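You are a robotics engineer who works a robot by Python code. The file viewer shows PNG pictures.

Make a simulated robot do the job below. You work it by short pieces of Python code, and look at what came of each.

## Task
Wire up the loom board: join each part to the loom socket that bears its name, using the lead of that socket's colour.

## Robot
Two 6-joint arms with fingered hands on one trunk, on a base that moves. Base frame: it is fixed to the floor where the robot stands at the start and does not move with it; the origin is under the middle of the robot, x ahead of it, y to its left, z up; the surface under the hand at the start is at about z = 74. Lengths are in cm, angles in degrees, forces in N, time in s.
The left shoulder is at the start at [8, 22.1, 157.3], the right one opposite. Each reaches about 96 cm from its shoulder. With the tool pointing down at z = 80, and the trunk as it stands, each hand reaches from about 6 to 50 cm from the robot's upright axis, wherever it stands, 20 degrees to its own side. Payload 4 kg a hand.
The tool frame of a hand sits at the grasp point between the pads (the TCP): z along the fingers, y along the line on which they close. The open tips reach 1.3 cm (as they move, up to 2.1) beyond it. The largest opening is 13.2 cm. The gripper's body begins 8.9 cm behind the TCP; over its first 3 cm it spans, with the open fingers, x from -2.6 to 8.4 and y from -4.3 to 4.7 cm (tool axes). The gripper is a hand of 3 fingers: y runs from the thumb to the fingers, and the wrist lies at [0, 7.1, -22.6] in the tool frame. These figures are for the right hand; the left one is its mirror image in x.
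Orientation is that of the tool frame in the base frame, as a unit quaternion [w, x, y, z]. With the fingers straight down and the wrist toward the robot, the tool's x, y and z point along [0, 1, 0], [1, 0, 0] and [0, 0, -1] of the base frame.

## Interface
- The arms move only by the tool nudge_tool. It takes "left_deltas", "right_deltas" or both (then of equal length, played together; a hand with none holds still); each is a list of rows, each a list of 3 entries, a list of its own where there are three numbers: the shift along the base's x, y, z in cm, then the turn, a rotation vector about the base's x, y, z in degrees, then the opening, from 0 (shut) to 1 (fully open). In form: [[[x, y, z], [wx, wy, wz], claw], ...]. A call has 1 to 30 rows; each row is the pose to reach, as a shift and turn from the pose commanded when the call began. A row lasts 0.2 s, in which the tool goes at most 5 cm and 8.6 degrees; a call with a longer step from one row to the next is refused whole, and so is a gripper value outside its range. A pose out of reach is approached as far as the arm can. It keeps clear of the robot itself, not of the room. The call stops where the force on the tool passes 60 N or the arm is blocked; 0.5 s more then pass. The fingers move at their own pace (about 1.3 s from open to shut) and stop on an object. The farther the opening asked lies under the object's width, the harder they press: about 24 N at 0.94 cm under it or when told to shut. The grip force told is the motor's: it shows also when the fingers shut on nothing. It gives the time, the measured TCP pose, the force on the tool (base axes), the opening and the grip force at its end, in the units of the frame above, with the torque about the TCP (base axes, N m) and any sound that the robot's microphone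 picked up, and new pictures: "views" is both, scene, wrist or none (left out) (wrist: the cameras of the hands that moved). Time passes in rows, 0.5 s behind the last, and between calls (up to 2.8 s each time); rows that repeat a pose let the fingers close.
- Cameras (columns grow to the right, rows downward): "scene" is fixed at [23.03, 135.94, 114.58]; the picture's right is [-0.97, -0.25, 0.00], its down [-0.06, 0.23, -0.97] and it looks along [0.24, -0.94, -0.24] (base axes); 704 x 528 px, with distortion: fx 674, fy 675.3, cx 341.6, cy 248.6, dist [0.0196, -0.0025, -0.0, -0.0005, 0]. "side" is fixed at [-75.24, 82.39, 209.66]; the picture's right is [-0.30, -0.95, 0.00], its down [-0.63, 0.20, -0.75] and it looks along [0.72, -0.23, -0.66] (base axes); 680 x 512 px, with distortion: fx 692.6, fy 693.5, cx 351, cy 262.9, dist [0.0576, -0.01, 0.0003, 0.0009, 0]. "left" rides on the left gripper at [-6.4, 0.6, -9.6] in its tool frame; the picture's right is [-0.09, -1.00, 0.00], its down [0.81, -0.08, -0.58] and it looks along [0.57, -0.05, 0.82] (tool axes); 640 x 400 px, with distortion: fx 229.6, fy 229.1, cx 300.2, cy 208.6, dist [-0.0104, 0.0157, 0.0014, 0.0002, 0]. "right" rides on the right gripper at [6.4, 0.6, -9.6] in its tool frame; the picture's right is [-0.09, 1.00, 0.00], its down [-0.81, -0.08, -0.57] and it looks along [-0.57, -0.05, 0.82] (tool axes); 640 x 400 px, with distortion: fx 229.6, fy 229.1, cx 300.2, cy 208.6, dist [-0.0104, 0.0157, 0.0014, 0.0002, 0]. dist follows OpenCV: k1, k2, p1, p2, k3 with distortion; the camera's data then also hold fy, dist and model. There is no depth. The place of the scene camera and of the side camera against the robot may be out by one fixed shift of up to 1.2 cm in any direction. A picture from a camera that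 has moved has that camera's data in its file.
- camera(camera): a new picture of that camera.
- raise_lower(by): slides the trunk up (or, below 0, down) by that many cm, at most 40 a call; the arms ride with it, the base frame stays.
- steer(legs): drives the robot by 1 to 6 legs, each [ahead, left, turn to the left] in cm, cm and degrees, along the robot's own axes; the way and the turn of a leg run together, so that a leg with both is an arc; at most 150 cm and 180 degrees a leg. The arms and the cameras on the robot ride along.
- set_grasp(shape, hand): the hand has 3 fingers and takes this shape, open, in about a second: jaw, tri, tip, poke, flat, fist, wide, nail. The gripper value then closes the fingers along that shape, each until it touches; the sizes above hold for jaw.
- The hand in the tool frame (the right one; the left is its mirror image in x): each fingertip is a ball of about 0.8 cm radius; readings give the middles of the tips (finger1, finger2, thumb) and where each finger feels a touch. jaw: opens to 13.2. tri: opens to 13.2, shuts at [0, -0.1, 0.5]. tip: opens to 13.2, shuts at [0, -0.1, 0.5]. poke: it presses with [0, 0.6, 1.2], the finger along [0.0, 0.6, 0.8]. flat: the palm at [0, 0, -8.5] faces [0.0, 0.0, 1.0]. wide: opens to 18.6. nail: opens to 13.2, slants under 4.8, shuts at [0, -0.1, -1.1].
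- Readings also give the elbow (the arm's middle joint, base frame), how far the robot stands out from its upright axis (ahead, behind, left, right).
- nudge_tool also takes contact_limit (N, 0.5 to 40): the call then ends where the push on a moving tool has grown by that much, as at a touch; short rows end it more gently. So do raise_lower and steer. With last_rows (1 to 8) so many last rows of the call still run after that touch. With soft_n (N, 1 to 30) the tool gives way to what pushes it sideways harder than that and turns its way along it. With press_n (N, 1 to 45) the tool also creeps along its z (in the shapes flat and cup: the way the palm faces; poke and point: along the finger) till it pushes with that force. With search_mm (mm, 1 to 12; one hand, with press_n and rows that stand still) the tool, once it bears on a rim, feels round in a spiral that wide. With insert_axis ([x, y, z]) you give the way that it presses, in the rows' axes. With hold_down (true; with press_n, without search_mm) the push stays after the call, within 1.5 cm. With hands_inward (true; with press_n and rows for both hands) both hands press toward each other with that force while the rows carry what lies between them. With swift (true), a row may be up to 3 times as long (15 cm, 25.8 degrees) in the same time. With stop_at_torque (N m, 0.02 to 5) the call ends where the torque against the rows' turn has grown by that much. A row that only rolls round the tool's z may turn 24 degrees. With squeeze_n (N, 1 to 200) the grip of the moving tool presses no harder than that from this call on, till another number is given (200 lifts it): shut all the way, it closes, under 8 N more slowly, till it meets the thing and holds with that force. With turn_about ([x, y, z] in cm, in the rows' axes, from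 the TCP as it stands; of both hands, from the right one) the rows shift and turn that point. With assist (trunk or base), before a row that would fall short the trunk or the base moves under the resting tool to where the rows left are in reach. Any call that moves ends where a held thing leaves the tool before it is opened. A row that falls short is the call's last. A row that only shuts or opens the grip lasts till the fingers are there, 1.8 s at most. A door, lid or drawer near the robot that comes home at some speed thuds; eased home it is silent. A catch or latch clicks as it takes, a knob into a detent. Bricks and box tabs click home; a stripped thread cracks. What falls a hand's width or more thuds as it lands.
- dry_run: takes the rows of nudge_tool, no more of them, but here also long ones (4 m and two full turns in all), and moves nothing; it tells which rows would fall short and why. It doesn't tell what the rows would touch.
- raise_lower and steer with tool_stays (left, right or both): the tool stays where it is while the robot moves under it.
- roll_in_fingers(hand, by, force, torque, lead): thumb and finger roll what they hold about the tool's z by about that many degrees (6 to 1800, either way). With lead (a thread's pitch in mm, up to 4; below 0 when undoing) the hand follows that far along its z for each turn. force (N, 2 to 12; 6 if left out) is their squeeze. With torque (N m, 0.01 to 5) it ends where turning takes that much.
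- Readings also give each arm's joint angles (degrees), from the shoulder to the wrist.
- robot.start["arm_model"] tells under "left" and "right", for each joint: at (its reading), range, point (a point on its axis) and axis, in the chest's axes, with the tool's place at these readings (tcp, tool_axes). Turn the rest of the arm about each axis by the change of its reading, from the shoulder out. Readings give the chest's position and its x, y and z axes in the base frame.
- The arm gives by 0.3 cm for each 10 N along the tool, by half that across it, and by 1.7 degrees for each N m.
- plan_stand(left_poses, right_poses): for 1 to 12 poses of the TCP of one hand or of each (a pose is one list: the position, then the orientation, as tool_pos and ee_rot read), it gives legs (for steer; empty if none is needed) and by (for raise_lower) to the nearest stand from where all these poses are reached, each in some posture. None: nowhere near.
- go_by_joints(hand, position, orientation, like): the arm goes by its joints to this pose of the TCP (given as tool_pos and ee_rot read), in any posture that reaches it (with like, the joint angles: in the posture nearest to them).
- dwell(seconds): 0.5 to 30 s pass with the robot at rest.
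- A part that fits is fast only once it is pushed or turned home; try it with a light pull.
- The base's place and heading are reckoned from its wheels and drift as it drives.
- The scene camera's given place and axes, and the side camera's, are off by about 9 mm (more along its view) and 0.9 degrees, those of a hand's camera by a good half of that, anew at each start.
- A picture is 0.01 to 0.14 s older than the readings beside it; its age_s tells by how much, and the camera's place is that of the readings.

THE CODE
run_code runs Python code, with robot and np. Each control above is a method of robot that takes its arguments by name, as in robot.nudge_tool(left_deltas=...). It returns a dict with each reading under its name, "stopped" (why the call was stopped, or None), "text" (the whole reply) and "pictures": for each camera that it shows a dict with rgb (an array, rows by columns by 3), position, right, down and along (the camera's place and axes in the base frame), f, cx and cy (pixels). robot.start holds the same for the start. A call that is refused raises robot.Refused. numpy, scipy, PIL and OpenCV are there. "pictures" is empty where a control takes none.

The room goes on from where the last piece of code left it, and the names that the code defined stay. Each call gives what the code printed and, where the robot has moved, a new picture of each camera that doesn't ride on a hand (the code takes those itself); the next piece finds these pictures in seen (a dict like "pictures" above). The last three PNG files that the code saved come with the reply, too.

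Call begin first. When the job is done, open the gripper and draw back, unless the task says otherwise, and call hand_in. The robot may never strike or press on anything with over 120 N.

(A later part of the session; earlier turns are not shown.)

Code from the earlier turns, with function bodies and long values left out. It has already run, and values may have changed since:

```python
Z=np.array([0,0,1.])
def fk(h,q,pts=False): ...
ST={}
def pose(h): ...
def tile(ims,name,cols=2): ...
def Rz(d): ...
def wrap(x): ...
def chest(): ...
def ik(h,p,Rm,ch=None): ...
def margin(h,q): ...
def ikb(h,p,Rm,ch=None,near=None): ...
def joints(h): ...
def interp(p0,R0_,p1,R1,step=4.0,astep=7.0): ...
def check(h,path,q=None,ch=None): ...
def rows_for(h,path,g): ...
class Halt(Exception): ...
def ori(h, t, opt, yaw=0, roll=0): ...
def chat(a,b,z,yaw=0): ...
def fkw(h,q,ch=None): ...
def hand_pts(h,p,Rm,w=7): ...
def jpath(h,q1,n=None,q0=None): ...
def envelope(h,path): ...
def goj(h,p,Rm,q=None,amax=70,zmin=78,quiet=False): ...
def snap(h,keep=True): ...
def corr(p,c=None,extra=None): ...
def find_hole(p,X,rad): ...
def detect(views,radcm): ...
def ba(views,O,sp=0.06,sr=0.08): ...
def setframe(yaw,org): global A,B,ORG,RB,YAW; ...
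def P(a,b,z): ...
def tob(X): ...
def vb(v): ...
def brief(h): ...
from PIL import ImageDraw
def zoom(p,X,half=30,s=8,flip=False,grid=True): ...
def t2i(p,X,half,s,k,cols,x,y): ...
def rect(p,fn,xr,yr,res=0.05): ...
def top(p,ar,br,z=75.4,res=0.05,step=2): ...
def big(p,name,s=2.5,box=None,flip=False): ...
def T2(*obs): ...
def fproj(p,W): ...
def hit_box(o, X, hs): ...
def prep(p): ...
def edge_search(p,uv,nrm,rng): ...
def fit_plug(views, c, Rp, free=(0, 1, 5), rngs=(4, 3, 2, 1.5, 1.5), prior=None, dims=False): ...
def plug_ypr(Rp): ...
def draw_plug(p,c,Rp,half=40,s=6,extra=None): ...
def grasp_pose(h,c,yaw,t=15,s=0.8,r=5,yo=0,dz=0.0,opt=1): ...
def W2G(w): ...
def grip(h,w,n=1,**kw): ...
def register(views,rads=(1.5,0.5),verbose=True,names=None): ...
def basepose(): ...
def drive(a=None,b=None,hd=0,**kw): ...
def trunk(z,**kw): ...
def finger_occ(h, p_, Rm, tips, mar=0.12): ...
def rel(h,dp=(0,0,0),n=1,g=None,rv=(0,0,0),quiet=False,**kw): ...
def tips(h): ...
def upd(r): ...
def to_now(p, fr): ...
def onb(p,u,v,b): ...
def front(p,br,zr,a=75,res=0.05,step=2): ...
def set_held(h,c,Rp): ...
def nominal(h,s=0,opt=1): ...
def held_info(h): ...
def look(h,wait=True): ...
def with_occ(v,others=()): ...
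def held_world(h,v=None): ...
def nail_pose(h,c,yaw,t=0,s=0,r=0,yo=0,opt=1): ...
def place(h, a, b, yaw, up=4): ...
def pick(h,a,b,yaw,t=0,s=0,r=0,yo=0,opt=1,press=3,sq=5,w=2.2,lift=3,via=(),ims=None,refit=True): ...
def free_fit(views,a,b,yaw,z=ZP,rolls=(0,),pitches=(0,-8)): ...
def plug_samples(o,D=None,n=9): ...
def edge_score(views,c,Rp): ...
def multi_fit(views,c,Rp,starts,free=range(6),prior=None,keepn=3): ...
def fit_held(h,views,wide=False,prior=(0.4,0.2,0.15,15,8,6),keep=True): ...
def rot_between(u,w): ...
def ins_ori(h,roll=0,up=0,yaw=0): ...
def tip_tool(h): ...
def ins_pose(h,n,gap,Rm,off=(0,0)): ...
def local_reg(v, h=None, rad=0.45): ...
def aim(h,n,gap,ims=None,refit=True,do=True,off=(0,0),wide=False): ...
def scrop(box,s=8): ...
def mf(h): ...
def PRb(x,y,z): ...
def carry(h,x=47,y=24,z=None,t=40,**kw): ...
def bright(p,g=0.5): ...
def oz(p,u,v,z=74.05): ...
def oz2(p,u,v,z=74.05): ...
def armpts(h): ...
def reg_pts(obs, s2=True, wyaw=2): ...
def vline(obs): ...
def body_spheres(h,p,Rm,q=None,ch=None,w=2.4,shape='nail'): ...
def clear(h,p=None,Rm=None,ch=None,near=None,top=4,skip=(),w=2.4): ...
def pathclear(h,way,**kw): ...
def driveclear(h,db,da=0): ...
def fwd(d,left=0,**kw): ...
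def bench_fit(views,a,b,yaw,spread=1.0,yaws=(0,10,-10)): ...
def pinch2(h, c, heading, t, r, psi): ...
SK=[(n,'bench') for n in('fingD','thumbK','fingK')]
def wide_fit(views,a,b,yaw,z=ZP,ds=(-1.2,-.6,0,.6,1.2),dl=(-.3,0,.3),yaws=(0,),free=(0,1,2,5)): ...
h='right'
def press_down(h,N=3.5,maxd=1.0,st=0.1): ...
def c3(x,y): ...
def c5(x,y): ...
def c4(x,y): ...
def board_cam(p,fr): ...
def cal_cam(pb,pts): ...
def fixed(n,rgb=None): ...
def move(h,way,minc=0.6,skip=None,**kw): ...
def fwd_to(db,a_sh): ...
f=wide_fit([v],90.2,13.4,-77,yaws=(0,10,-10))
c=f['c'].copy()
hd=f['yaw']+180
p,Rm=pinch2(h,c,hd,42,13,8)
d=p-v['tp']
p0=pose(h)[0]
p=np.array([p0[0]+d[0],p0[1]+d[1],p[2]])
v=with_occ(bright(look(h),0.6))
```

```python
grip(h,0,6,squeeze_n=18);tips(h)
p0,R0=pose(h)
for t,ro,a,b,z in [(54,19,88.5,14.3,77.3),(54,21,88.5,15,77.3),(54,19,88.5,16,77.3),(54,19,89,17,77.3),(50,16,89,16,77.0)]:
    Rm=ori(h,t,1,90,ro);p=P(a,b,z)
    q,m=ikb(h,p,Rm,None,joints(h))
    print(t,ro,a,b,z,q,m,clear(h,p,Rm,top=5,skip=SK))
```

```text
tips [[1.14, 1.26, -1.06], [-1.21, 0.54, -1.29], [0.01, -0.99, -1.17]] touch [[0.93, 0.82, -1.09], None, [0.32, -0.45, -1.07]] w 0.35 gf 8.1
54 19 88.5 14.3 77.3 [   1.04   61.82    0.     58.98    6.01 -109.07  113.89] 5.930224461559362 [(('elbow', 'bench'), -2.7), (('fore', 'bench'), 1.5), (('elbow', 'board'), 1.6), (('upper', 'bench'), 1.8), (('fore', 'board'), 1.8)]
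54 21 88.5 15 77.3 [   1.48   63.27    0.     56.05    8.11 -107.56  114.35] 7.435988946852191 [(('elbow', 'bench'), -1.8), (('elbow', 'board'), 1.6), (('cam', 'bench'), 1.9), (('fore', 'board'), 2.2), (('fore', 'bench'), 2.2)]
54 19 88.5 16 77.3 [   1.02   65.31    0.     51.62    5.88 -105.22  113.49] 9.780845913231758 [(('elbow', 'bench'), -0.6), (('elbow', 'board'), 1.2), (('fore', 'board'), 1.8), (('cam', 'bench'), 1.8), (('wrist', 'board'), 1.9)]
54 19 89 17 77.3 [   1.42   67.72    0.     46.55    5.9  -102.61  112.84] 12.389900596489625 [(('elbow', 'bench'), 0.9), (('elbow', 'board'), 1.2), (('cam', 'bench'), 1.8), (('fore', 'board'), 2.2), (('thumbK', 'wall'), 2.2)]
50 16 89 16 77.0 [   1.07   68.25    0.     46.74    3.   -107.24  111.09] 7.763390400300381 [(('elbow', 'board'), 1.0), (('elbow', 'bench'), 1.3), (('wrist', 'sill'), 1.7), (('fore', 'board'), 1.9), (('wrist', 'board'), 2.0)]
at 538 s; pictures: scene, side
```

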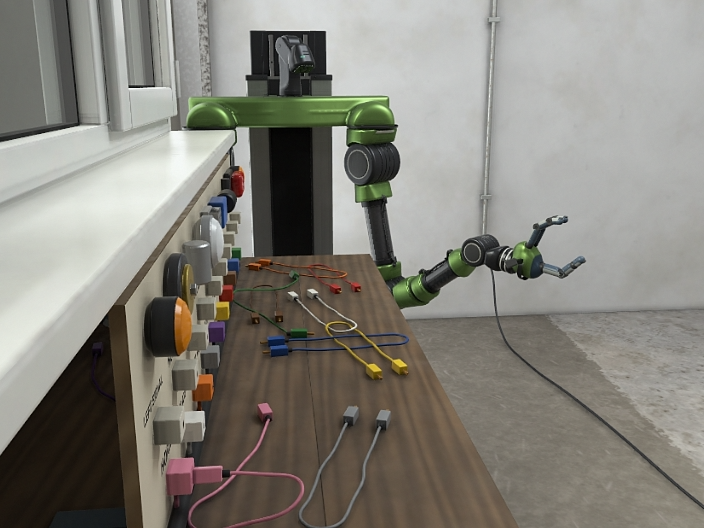

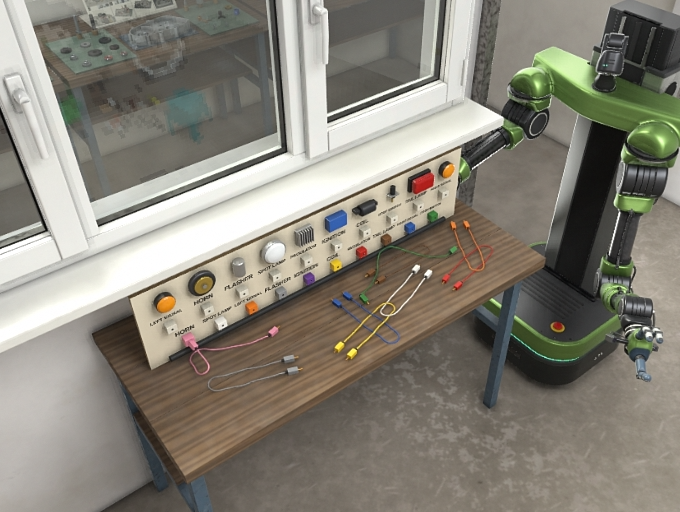

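```python
Ra=fk('right',np.zeros(7))[1];Rb_=fk('left',np.zeros(7))[1]
print(np.round(Ra,4),np.round(Rb_,4))
R0=Ra.copy();_R0=R0.copy()
for hh in ('left','right'):
    print(hh,joints(hh),ikb(hh,*pose(hh),None,joints(hh)))
import builtins
# which plain globals do my helpers depend on?
import types
dep=set()
def names(co):
    s=set(co.co_names)
    for k in co.co_consts:
        if isinstance(k,types.CodeType): s|=names(k)
    return s
for k,g in list(globals().items()):
    if isinstance(g,types.FunctionType) and g.__globals__ is globals():
        for n in names(g.__code__):
            if n in globals() and not isinstance(globals()[n],(types.FunctionType,types.ModuleType,type)): dep.add(n)
print(sorted(dep))
```

```text
[[ 0.    0.76  0.65]
 [ 1.   -0.    0.  ]
 [ 0.    0.65 -0.76]] [[-0.    0.76  0.65]
 [ 1.   -0.    0.  ]
 [ 0.    0.65 -0.76]]
left [ 40.1   4.7   0.  123.2   0.2 -45.6  -0.1] (array([ 40.16,   5.46,   0.  , 122.07,   0.48, -45.46,  -0.35]), np.float64(24.932295313113514))
right [  1.6  69.    0.   46.1 -29.6 -79.7 -75.1] (array([  1.28,  69.71,   0.  ,  44.42, -30.09, -78.82, -74.24]), np.float64(30.415313585993786))
['A', 'B', 'CAL', 'CT', 'CTN', 'DIM', 'FILLED', 'FIX', 'GRIP', 'HB', 'HELD', 'HOLE', 'LAST', 'LF', 'LU', 'MD', 'NAMES', 'NT', 'OBST', 'ORG', 'R0', 'RB', 'SK', 'ST', 'TIP', 'VIEWS', 'WOFF', 'YAW', 'Z', 'ZB', 'ZP', 'h', 'robot']
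at 538 s; pictures: none, as the robot has not moved
```

```python
for t,ro,a,b,z in [(54,19,88.5,16,77.3),(54,19,89,17,77.3),(54,19,88.8,18,77.3),(52,17,89,17,77.2),(50,16,89,16.5,77.0),(48,15,89,16,76.7)]:
    Rm=ori(h,t,1,90,ro);p=P(a,b,z)
    q,m=ikb(h,p,Rm,None,joints(h))
    print(t,ro,a,b,z,q,round(m),clear(h,p,Rm,top=5,skip=SK))
print(clear(h,top=6,skip=SK))
```

```text
54 19 88.5 16 77.3 [  1.02  65.31   0.    51.62 -28.21 -74.11 -65.05] 38 [(('elbow', 'bench'), -0.6), (('elbow', 'board'), 1.2), (('fore', 'board'), 1.8), (('cam', 'bench'), 1.8), (('wrist', 'board'), 1.9)]
54 19 89 17 77.3 [  1.42  67.72   0.    46.55 -28.33 -71.59 -64.07] 33 [(('elbow', 'bench'), 0.9), (('elbow', 'board'), 1.2), (('cam', 'bench'), 1.8), (('fore', 'board'), 2.2), (('thumbK', 'wall'), 2.2)]
54 19 88.8 18 77.3 [  1.24  70.49   0.    40.71 -28.98 -68.99 -62.36] 27 [(('elbow', 'board'), 0.9), (('cam', 'bench'), 1.8), (('fore', 'board'), 2.0), (('wrist', 'board'), 2.2), (('thumbK', 'wall'), 2.4)]
52 17 89 17 77.2 [  1.14  69.3    0.    43.94 -29.6  -71.78 -65.53] 30 [(('elbow', 'board'), 0.9), (('elbow', 'bench'), 1.9), (('fore', 'board'), 2.0), (('wrist', 'sill'), 2.0), (('wrist', 'board'), 2.1)]
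50 16 89 16.5 77.0 [  1.06  69.57   0.    43.96 -29.78 -73.26 -67.45] 30 [(('elbow', 'board'), 0.9), (('wrist', 'sill'), 1.7), (('fore', 'board'), 1.9), (('wrist', 'board'), 2.0), (('elbow', 'bench'), 2.1)]
48 15 89 16 76.7 [  0.96  69.8    0.    43.85 -30.06 -74.63 -69.23] 30 [(('elbow', 'board'), 0.8), (('wrist', 'sill'), 1.5), (('fore', 'board'), 1.8), (('wrist', 'board'), 1.9), (('thumbK', 'wall'), 2.2)]
[(('elbow', 'board'), 1.0), (('wrist', 'sill'), 1.3), (('thumbK', 'wall'), 1.6), (('fore', 'board'), 2.1), (('elbow', 'bench'), 2.2), (('wrist', 'board'), 2.3)]
at 538 s; pictures: none, as the robot has not moved
```

```python
move(h,(P(89,17,77.2),ori(h,52,1,90,17)),step=0.8,astep=2.5,contact_limit=5)
tips(h)
print(driveclear(h,-12))
fwd_to(-12,85.3);tips(h)
v=with_occ(bright(look(h),0.6))
big(v,'a.png',2.5)
print(clear(h,top=6,skip=SK))
```

```text
right t 540.0 pos [88.97 17.07 77.23] F [-0.62  0.96  0.3 ] w 0.35 gf 8.2 q [1.4, 68.9, 0.0, 45.2, -29.1, -72.7, -66.2] stopped None
   tips [[1.14, 1.26, -1.06], [-1.21, 0.54, -1.29], [0.01, -0.99, -1.17]] touch [[0.95, 0.77, -1.08], None, [0.3, -0.38, -1.1]] w 0.35 gf 8.2
[(('elbow', 'board'), 0.9), (('fore', 'board'), 1.9), (('wrist', 'sill'), 2.0), (('wrist', 'board'), 2.0), (('elbow', 'bench'), 2.2)]
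base [ 62.7 -90.   90.3] None F [-0.58 -0.44 -0.3 ] {'sh': array([ 85.1, -82.1,  92.3]), 'el': array([ 85.8, -45.4,  82.5]), 'wr': array([ 86.5, -12.5,  92.7]), 'tcp': array([89.2,  5.3, 77.3])}
   tips [[1.14, 1.26, -1.06], [-1.21, 0.54, -1.29], [0.01, -0.99, -1.17]] touch [[0.92, 0.83, -1.1], None, [0.36, -0.41, -1.14]] w 0.35 gf 7.6
[(('thumbK', 'wall'), 1.9), (('wrist', 'sill'), 2.0), (('cam', 'bench'), 2.2), (('wrist', 'board'), 2.4), (('fore', 'board'), 2.8), (('palm', 'wall'), 3.1)]
at 544 s; pictures: scene, side, a.png
```

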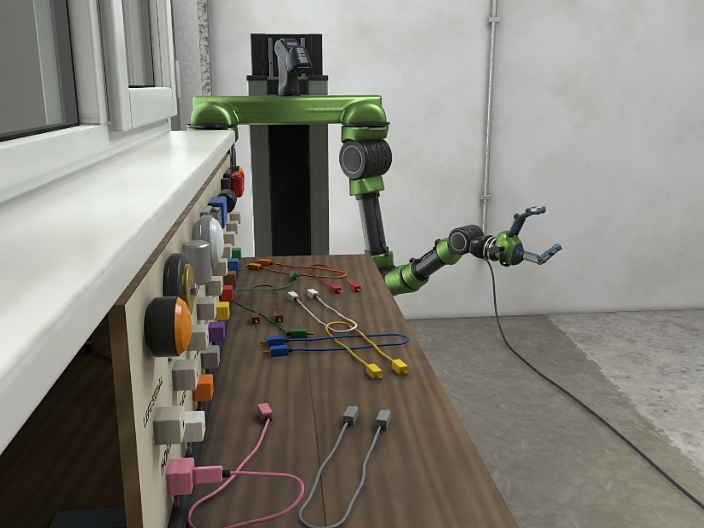

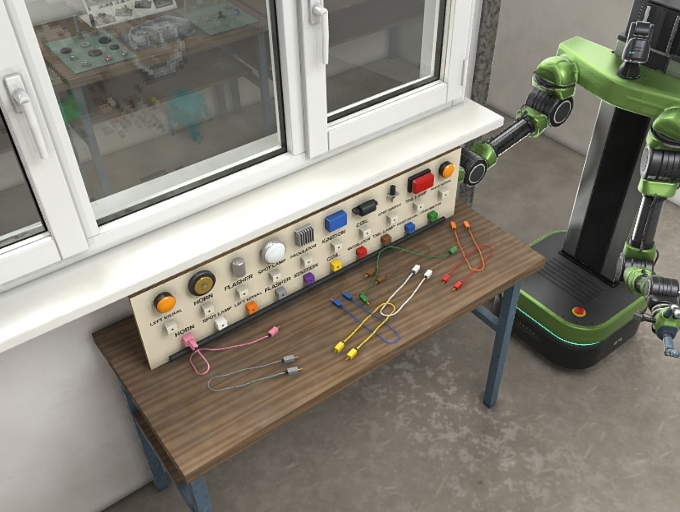

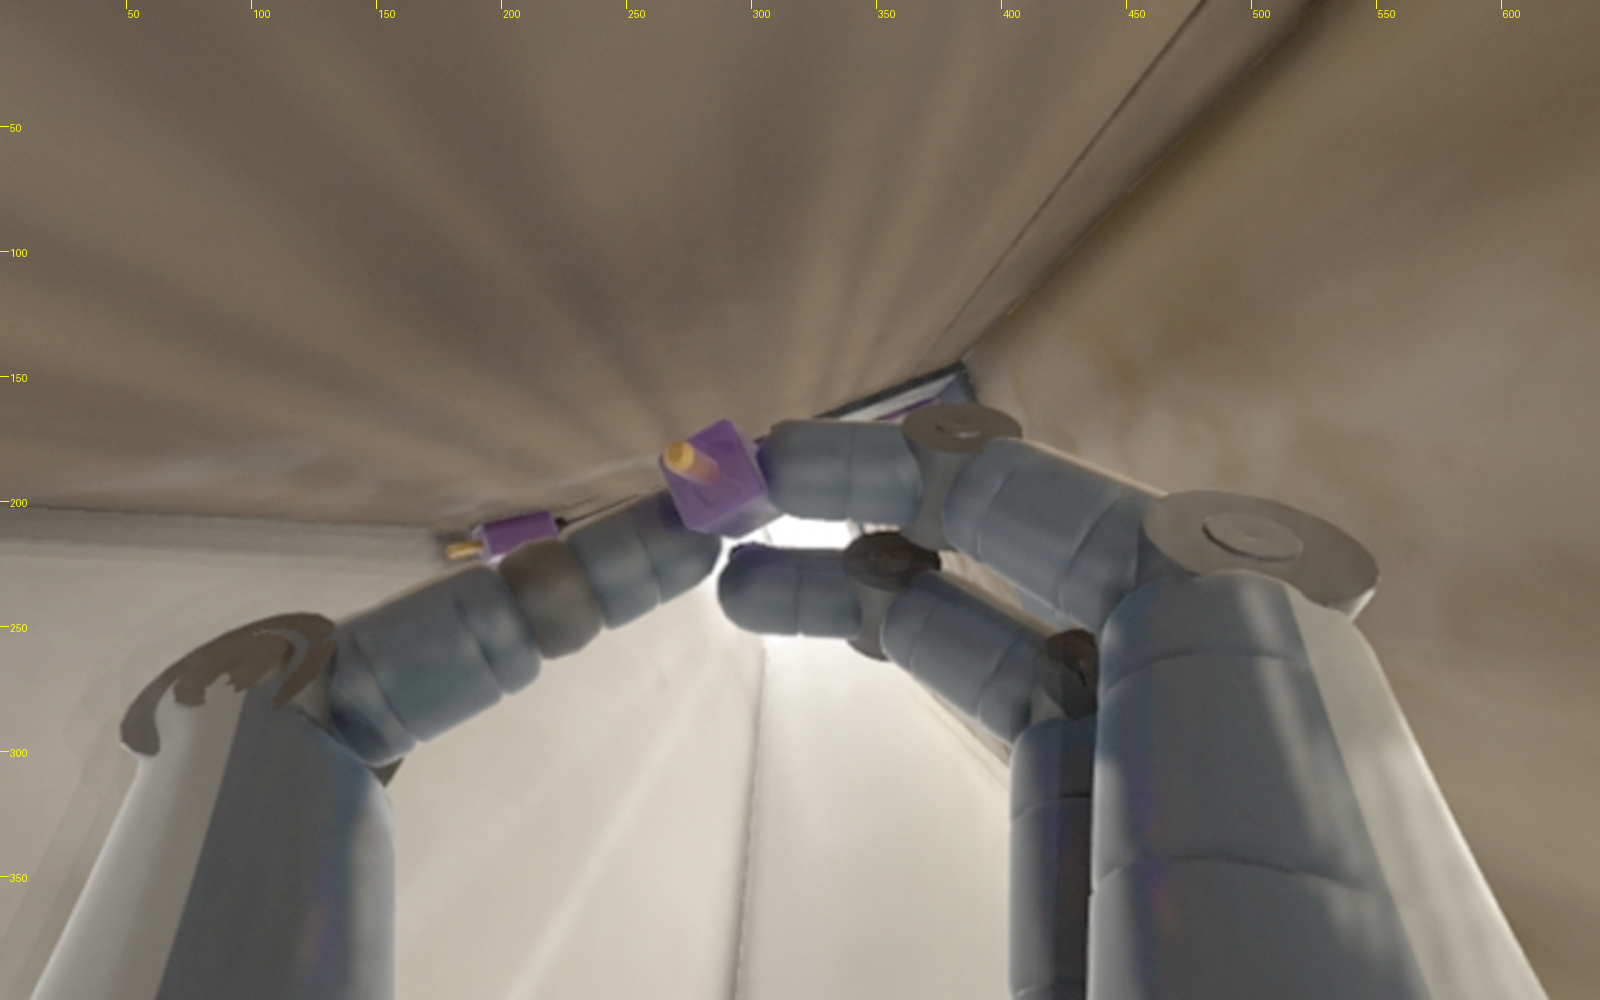

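```python
ims=[]
for k in range(2):
    print(driveclear(h,-12))
    fwd_to(-12,85.0);tips(h)
    v=with_occ(bright(look(h),0.6));ims.append(big(v,None,3,(130,120,470,300)))
tile(ims,'a.png',1)
print(clear(h,top=6,skip=SK))
```

```text
[(('thumbK', 'wall'), 1.9), (('wrist', 'sill'), 2.0), (('cam', 'bench'), 2.2), (('wrist', 'board'), 2.4)]
base [  62.9 -101.2   89.8] None F [-0.45 -0.37  0.1 ] {'sh': array([ 85. , -93.7,  92.4]), 'el': array([ 85.3, -57.1,  82.4]), 'wr': array([ 86.3, -24. ,  92.7]), 'tcp': array([89.1, -6.3, 77.3])}
   tips [[1.14, 1.26, -1.06], [-1.21, 0.54, -1.29], [0.01, -0.99, -1.17]] touch [[0.92, 0.8, -1.08], None, [0.3, -0.4, -1.09]] w 0.35 gf 7.9
[(('wrist', 'sill'), 1.9), (('wrist', 'board'), 2.1), (('thumbK', 'wall'), 2.2), (('cam', 'bench'), 2.3), (('thumbK', 'bench'), 2.8)]
base [  63.  -113.    89.9] None F [ 1.01 -0.46 -0.4 ] {'sh': array([  85.1, -105.4,   92.4]), 'el': array([ 85.9, -68.8,  82.6]), 'wr': array([ 86.6, -35.7,  92.7]), 'tcp': array([ 89.4, -18. ,  77.3])}
   tips [[1.14, 1.26, -1.06], [-1.21, 0.54, -1.29], [0.01, -0.99, -1.17]] touch [[0.92, 0.76, -1.02], None, [0.29, -0.41, -1.09]] w 0.35 gf 8.2
[(('wrist', 'sill'), 1.8), (('thumbK', 'wall'), 1.8), (('cam', 'bench'), 2.3), (('palm', 'wall'), 3.0), (('fore', 'post'), 3.7), (('wrist', 'board'), 3.7)]
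at 551 s; pictures: scene, side, a.png
```

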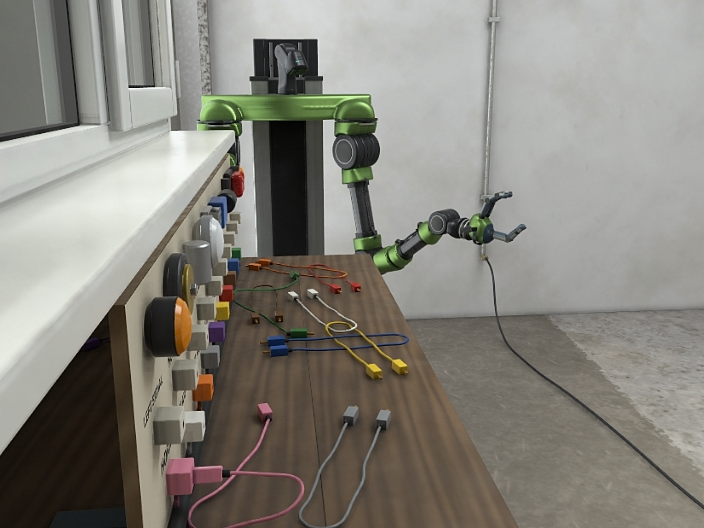

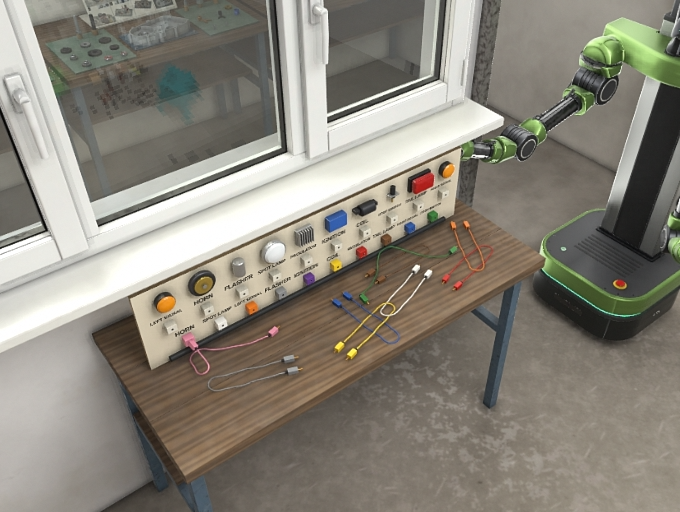

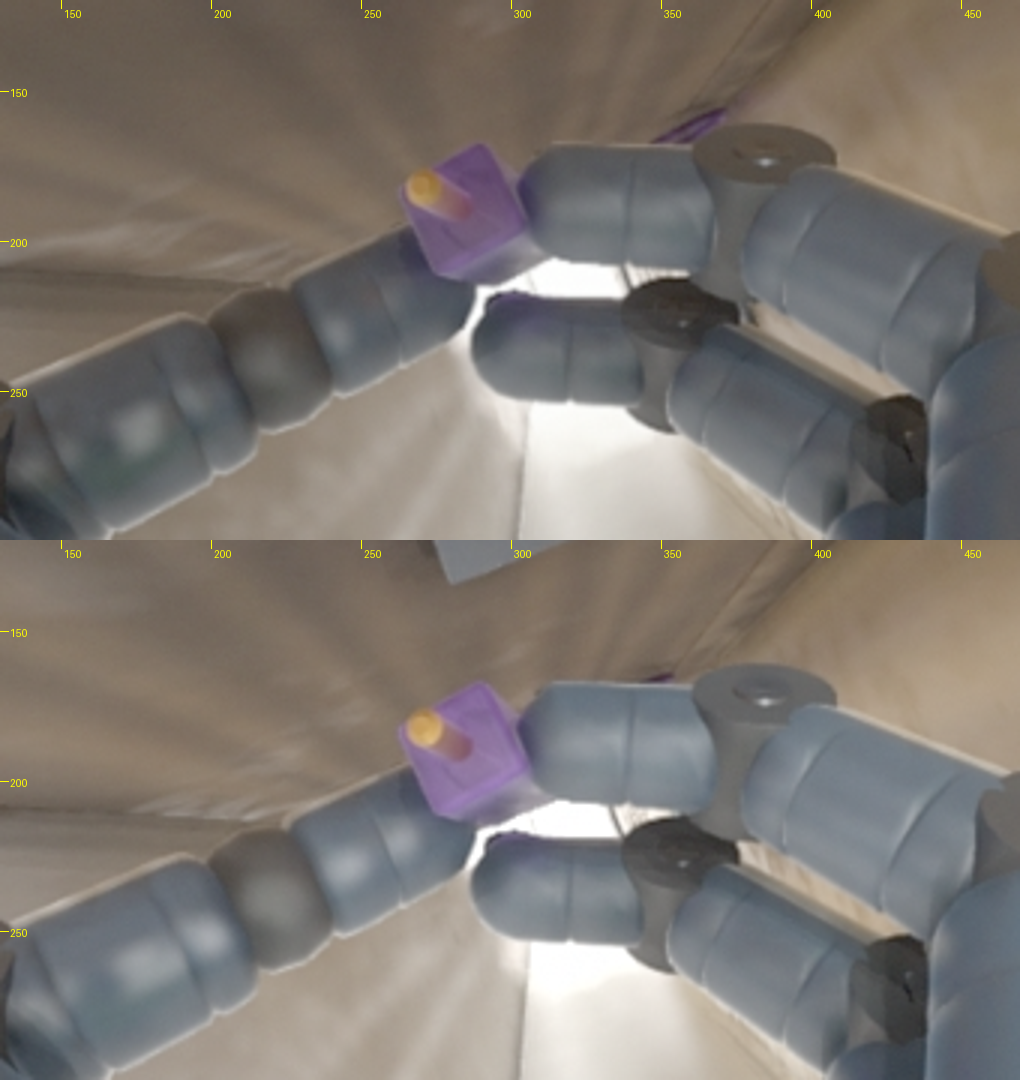

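```python
def fwd(d,left=0,cl=6,**kw):
    r=upd(robot.steer(legs=[[float(d),float(left),0.]],contact_limit=cl,**kw));print('base',np.round(basepose(),1),r['stopped'],'F',vb(ST['right_force']),armpts('right'));return r
def fwd_to(db,a_sh,cl=6):
    a0,b0,hd=basepose();d=Rz(-hd)@np.array([a_sh-armpts(h)['sh'][0],db,0]);return fwd(d[0],d[1],cl)
ims=[]
for db in (-6,-6,-5.5):
    print(driveclear(h,db))
    r=fwd_to(db,84.7,4);tips(h)
    v=with_occ(bright(look(h),0.6));ims.append(big(v,None,3,(130,120,470,300)));print(mf(h))
    if r['stopped']: break
tile(ims,'a.png',1)
print(clear(h,top=6,skip=SK))
```

```text
[(('wrist', 'sill'), 1.8), (('thumbK', 'wall'), 1.8), (('cam', 'bench'), 2.3), (('thumbK', 'bench'), 2.8)]
base [  62.2 -119.1   89.9] None F [ 0.79 -0.17 -0.3 ] {'sh': array([  84.7, -111.2,   92.3]), 'el': array([ 85.2, -74.7,  82.2]), 'wr': array([ 86.1, -41.7,  92.6]), 'tcp': array([ 88.9, -23.9,  77.2])}
   tips [[1.14, 1.26, -1.06], [-1.21, 0.54, -1.29], [0.01, -0.99, -1.17]] touch [[0.96, 0.81, -1.07], None, [0.3, -0.38, -1.08]] w 0.35 gf 7.5
[-0.07  0.48 -0.37]
[(('wrist', 'sill'), 1.9), (('cam', 'bench'), 2.3), (('thumbK', 'wall'), 2.3), (('thumbK', 'bench'), 2.8), (('palm', 'wall'), 3.4)]
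base [  62.7 -124.8   89.9] None F [-1.01 -0.18  0.2 ] {'sh': array([  84.8, -117.2,   92.3]), 'el': array([ 85.4, -80.4,  82.7]), 'wr': array([ 86.1, -47.5,  92.9]), 'tcp': array([ 88.9, -29.8,  77.5])}
   tips [[1.14, 1.26, -1.06], [-1.21, 0.54, -1.29], [0.01, -0.99, -1.17]] touch [[0.9, 0.81, -1.09], None, [0.25, -0.39, -1.17]] w 0.35 gf 8.2
[ 0.36  0.32 -0.19]
[(('wrist', 'sill'), 1.7), (('thumbK', 'wall'), 2.4), (('thumbK', 'bench'), 2.9), (('palm', 'wall'), 3.5)]
base [  62.1 -130.3   89.9] None F [-0.88  0.52  0.7 ] {'sh': array([  84.6, -122.3,   92.4]), 'el': array([ 85.5, -85.7,  82.5]), 'wr': array([ 86. , -52.8,  92.6]), 'tcp': array([ 88.7, -35.1,  77.2])}
   tips [[1.14, 1.26, -1.06], [-1.21, 0.54, -1.29], [0.01, -0.99, -1.17]] touch [[0.9, 0.77, -1.11], None, [0.35, -0.41, -1.2]] w 0.35 gf 8.1
[-0.15 -0.34  0.01]
[(('thumbK', 'wall'), 2.5), (('wrist', 'sill'), 3.6), (('palm', 'wall'), 3.6), (('wrist', 'post'), 4.0), (('fore', 'post'), 4.7), (('neck', 'post'), 5.6)]
at 558 s; pictures: scene, side, a.png
```

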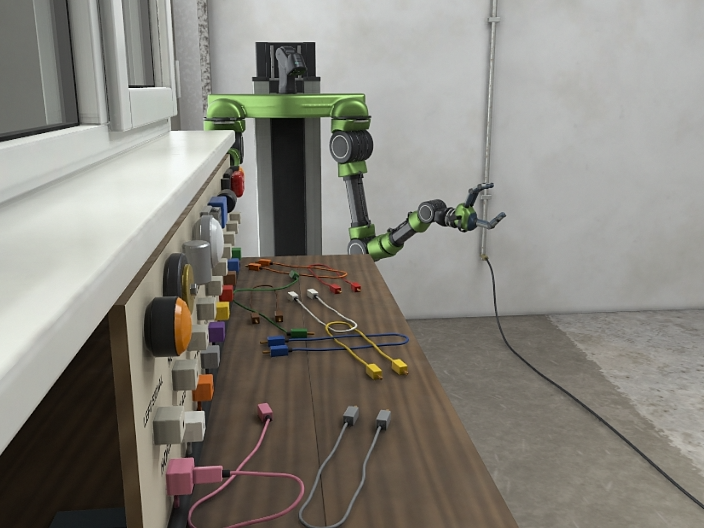

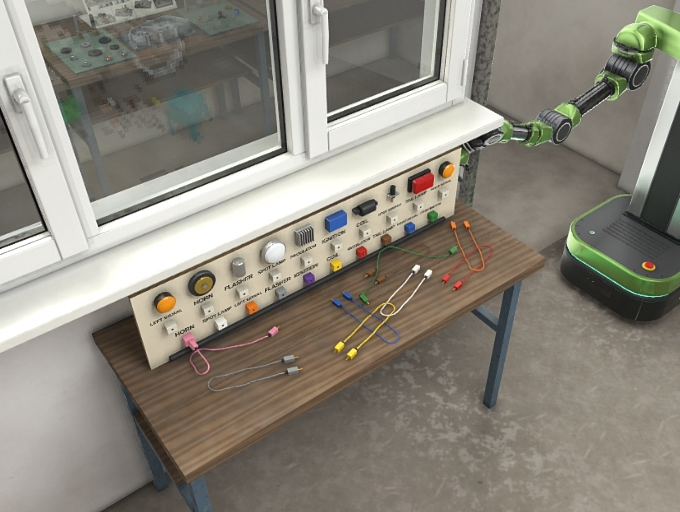

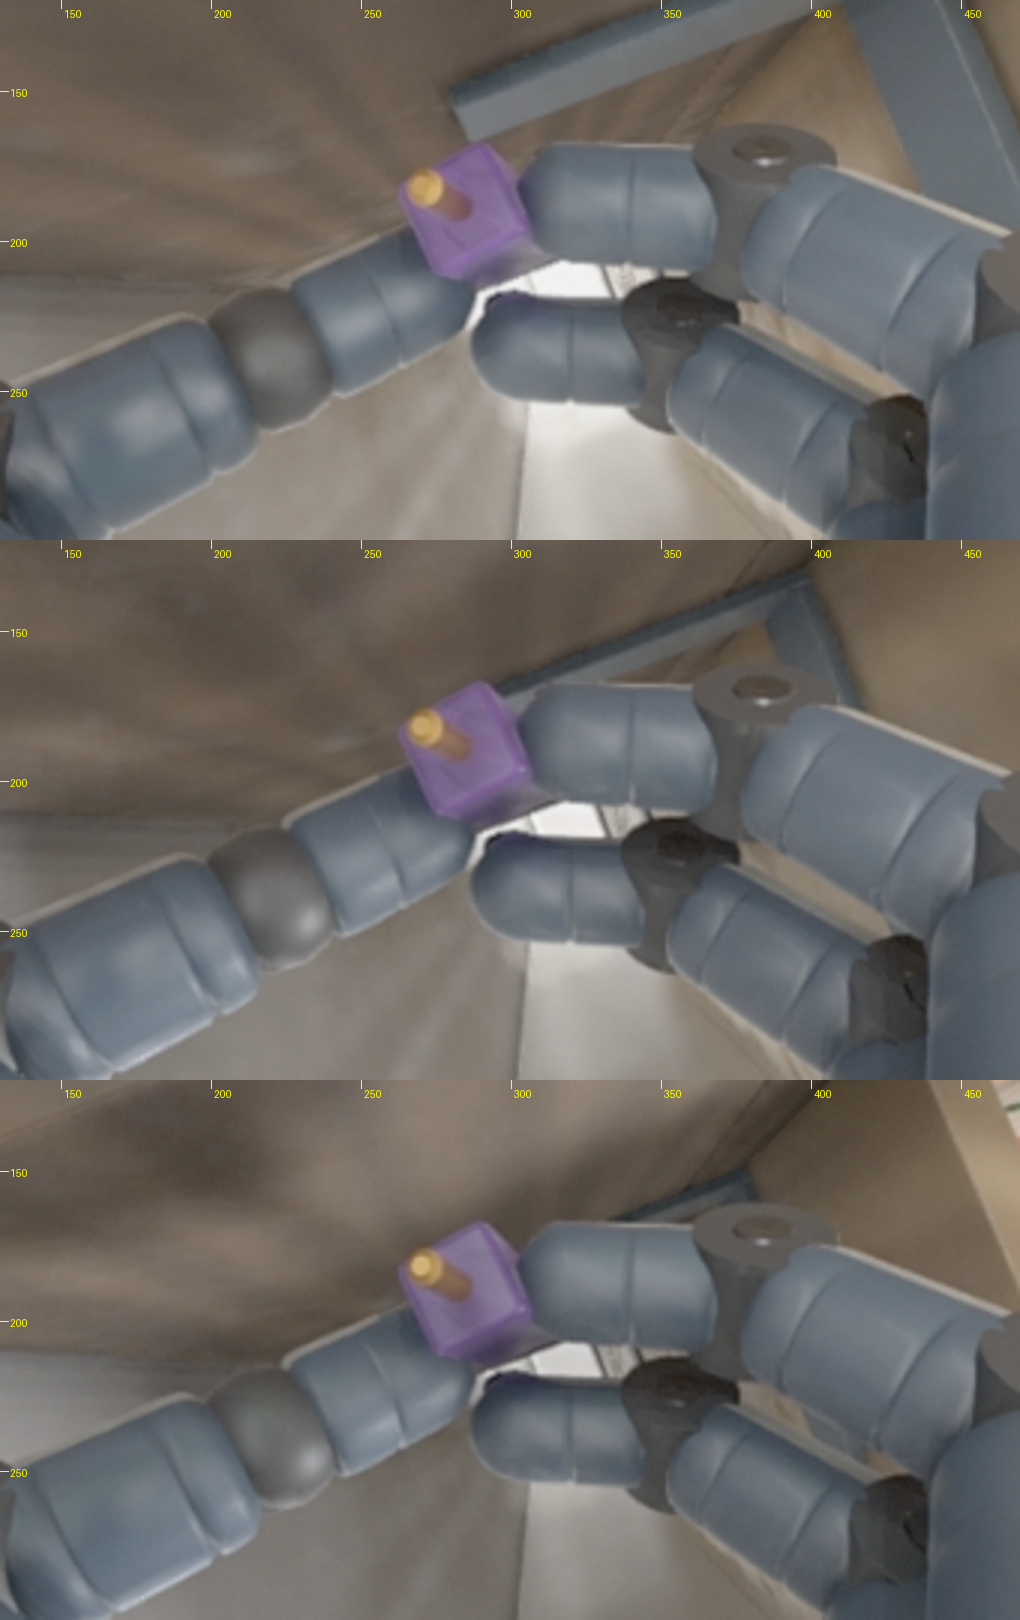

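```python
im=big(v,None,2.5);d=ImageDraw.Draw(im)
def dl(d,v,X0,X1,s=2.5,col='red'):
    pts=np.array([P(*X0)+(P(*X1)-P(*X0))*k for k in np.linspace(0,1,30)])
    ok=(pts-v['position'])@v['along']>1
    uv=fproj(v,pts[ok])
    for u_,v_ in uv: d.ellipse([(u_+.5)*s-1.5,(v_+.5)*s-1.5,(u_+.5)*s+1.5,(v_+.5)*s+1.5],fill=col)
dl(d,v,(78.2,-31,74),(78.2,-31,98.9));dl(d,v,(77,-31,74),(77,-31,98.9),col='cyan');dl(d,v,(78.2,-31,74),(78.2,20,74));dl(d,v,(60,-38.2,74),(98,-38.2,74),col='lime')
im.save('a.png')
way=[(P(86,-36,78),ori(h,52,1,92,17)),(P(76,-36.5,79),ori(h,52,1,98,17)),(P(66,-36.5,79),ori(h,52,1,104,17))]
print(pathclear(h,way,skip=SK))
```

```text
[(('wrist', 'sill'), 3.4), (('thumbK', 'wall'), 3.8), (('wrist', 'post'), 4.8), (('palm', 'wall'), 4.8)]
at 558 s; pictures: a.png
```

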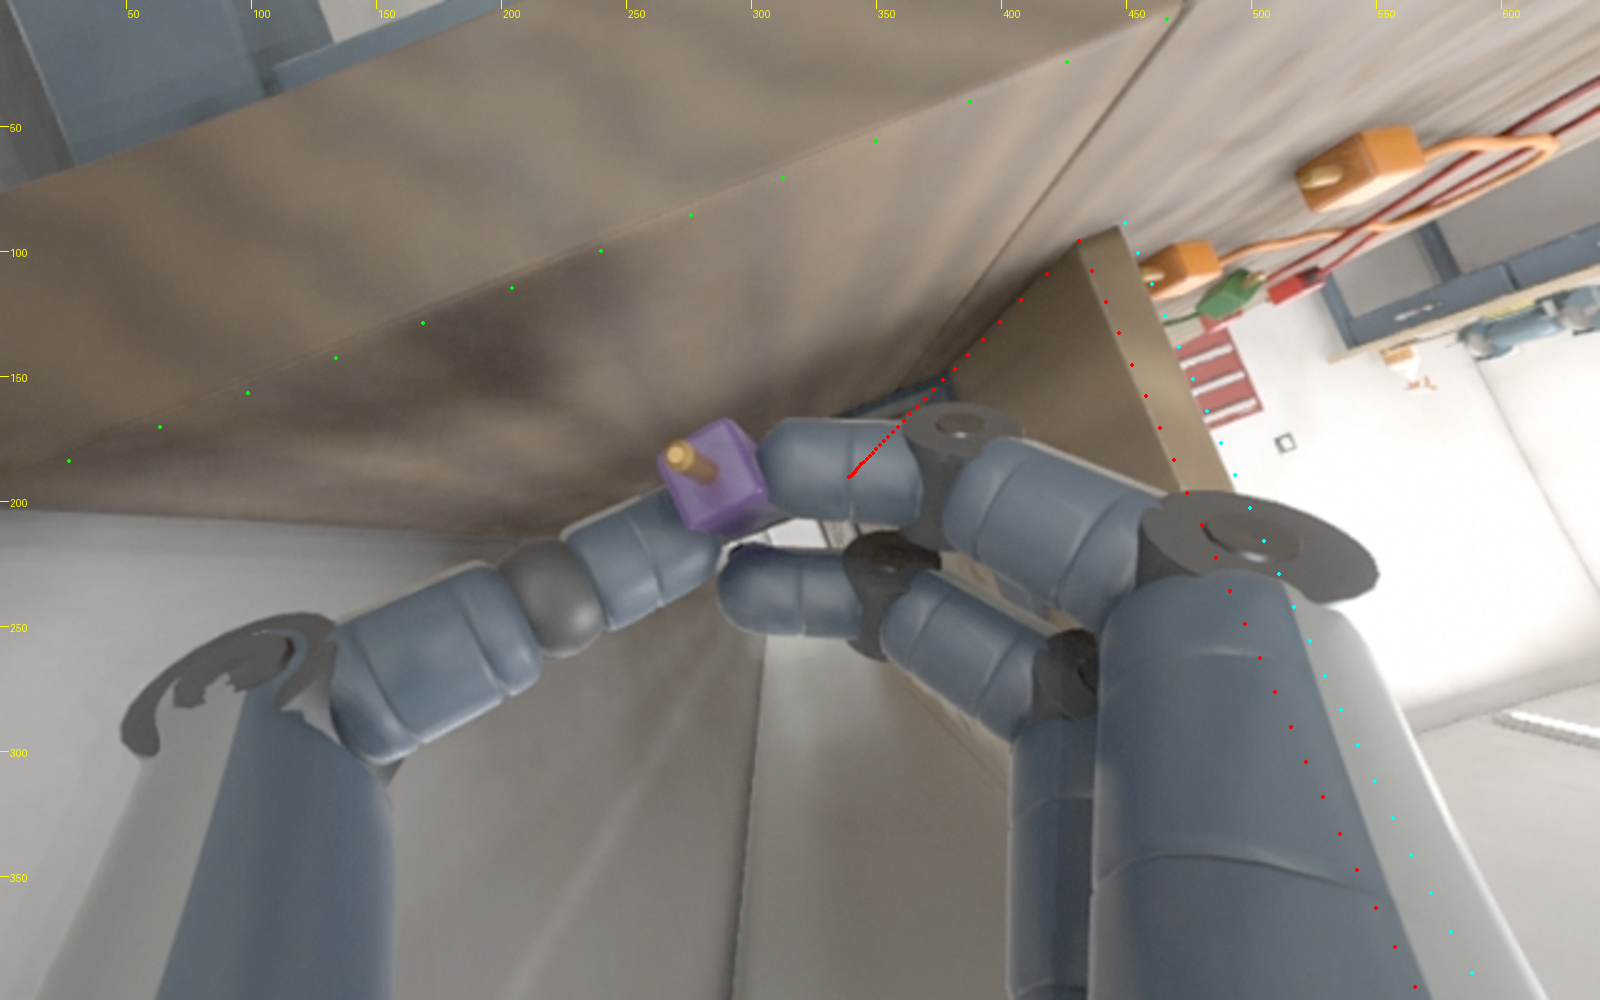

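```python
ims=[]
for w_ in way:
    r=move(h,w_,step=1.0,astep=2,contact_limit=3);tips(h)
    v=with_occ(bright(look(h),0.7));ims.append(big(v,None,1.6));print(mf(h))
    if r['stopped']: break
tile(ims,'a.png',2)
```

```text
right t 560.2 pos [ 86.23 -36.08  78.07] F [ 0.16  0.16 -0.9 ] w 0.35 gf 7.7 q [-0.4, 67.0, 0.0, 50.6, -28.5, -75.6, -68.3] stopped None
   tips [[1.14, 1.26, -1.06], [-1.21, 0.54, -1.29], [0.01, -0.99, -1.17]] touch [[0.9, 0.73, -1.14], None, [0.37, -0.46, -1.12]] w 0.35 gf 7.7
[ 0.01 -0.26 -0.1 ]
right t 565.4 pos [ 75.87 -36.53  78.94] F [-0.09  0.35  0.2 ] w 0.32 gf 8.2 q [-7.3, 67.7, 0.0, 50.9, -28.9, -76.6, -68.0] stopped None
   tips [[1.14, 1.26, -1.06], [-1.21, 0.54, -1.29], [0.01, -0.99, -1.17]] touch [[0.85, 0.8, -1.01], None, [0.29, -0.44, -1.08]] w 0.32 gf 8.2
[ 0.26 -0.05 -0.04]
right t 570.5 pos [ 66.05 -36.32  79.09] F [-0.22  0.29 -0.4 ] w 0.29 gf 8.3 q [-13.8, 71.8, 0.0, 42.2, -29.8, -72.7, -65.3] stopped None
   tips [[1.24, 1.47, -1.1], [-1.21, 0.54, -1.29], [-0.01, -0.9, -1.27]] touch [[0.89, 0.91, -1.08], None, [0.27, -0.35, -1.16]] w 0.29 gf 8.3
[ 0.49 -0.23  0.11]
at 571 s; pictures: scene, side
```

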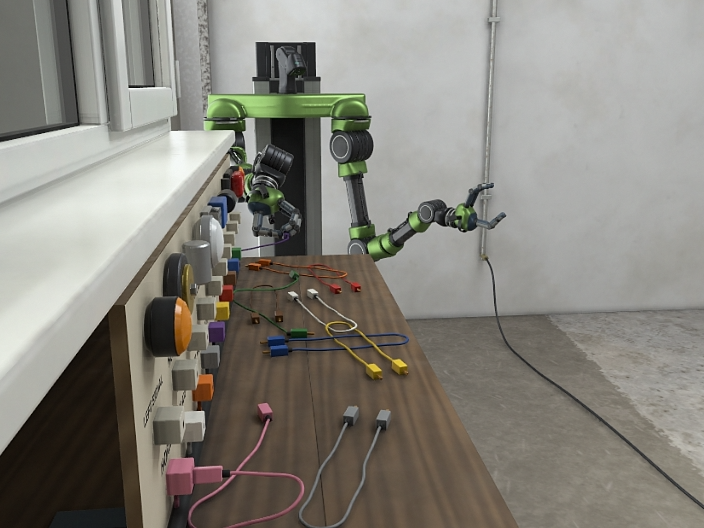

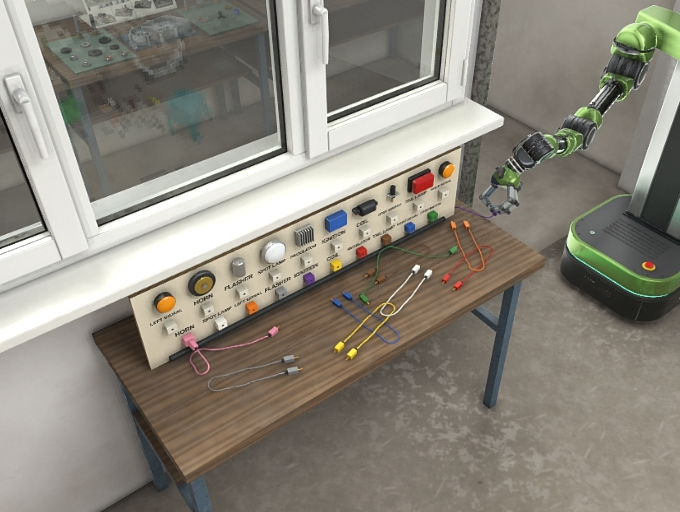

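View a.png

```text
The path a.png is not an absolute path, it should start with `/`. Maybe you meant /a.png?
```

```python
tile(ims,'b.png',2)
big(v,'c.png',2.5)
```

```text
at 571 s; pictures: c.png
```

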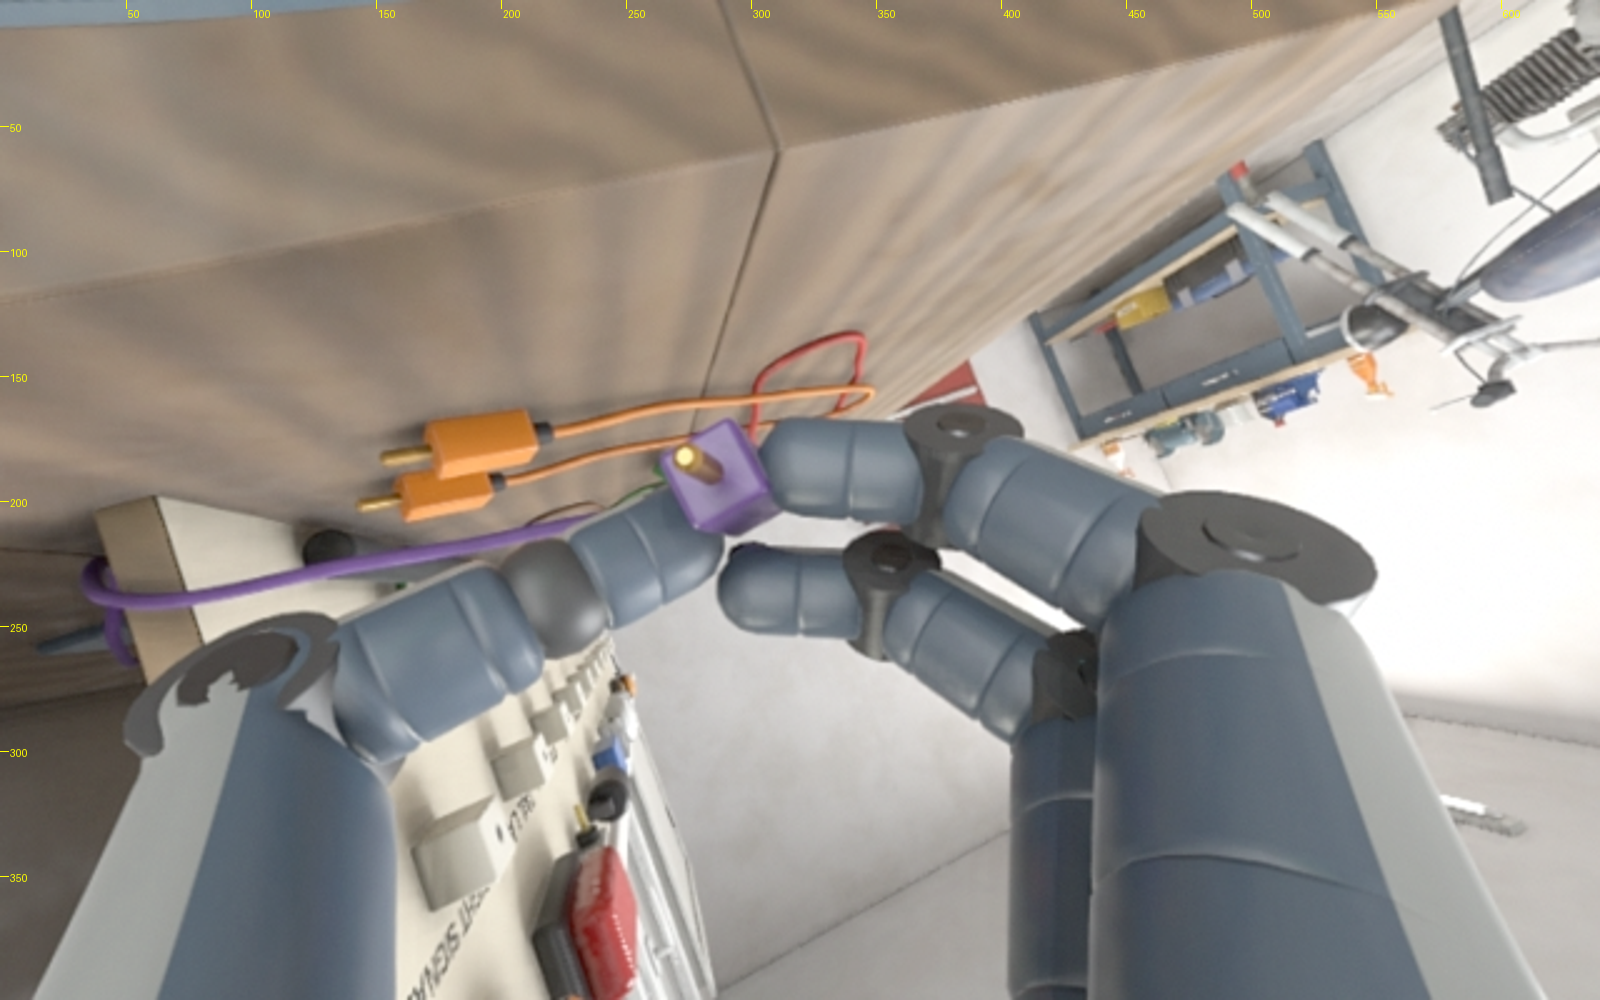

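```python
def rise(dz,cl=4):
    p,Rm=pose(h);cp,cR=chest()
    pc=min([clear(h,p+k*dz*Z,Rm,(cp+k*dz*Z,cR),skip=SK)[0] for k in np.linspace(0,1,5)],key=lambda x:x[1])
    if pc[1]<1: raise Halt(f'rise {pc}')
    r=upd(robot.raise_lower(by=float(dz),contact_limit=cl));upd(robot.dwell(seconds=0.5))
    print('rise',pc,r['stopped'],'tcp',tob(pose(h)[0]),'F',mf(h),'w',ST[h+'_width']);return r
rise(4.5);rise(4)
print(driveclear(h,0,-10))
fwd(0,10,4)
ims=[]
for k in range(3):
    r=rise(6)
    ims.append(scrop((400,80,600,280),3))
    if r['stopped']: break
v=with_occ(bright(look(h),0.7));ims.append(big(v,None,1.0))
tile(ims,'a.png',2)
```

```text
rise (('neck', 'sill'), 5.6) None tcp [ 65.99 -36.46  83.53] F [-0.08 -0.02 -0.01] w 0.34
rise (('neck', 'sill'), 3.8) None tcp [ 66.02 -36.33  87.66] F [-0.06  0.02 -0.41] w 0.34
[(('neck', 'sill'), 3.7), (('palm', 'sill'), 5.3), (('wrist', 'sill'), 5.7), (('plate', 'sill'), 6.4), (('thumbK', 'bench'), 13.2)]
base [  52.9 -130.2   90. ] None F [ 0.39  0.5  -1.5 ] {'sh': array([  74.7, -122.4,  100.7]), 'el': array([ 65.7, -86.6,  92.7]), 'wr': array([ 57.8, -54.3, 102.9]), 'tcp': array([ 56. , -36.4,  87.5])}
rise (('palm', 'sill'), 12.3) None tcp [ 56.25 -36.42  93.5 ] F [-0.11 -0.23 -0.3 ] w 0.34
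rise (('palm', 'sill'), 12.0) None tcp [ 56.12 -36.44  99.5 ] F [ 0.46  0.05 -0.07] w 0.34
rise (('palm', 'sill'), 12.3) None tcp [ 56.1  -36.38 105.61] F [ 0.49  0.57 -0.57] w 0.32
at 597 s; pictures: scene, side, a.png
```

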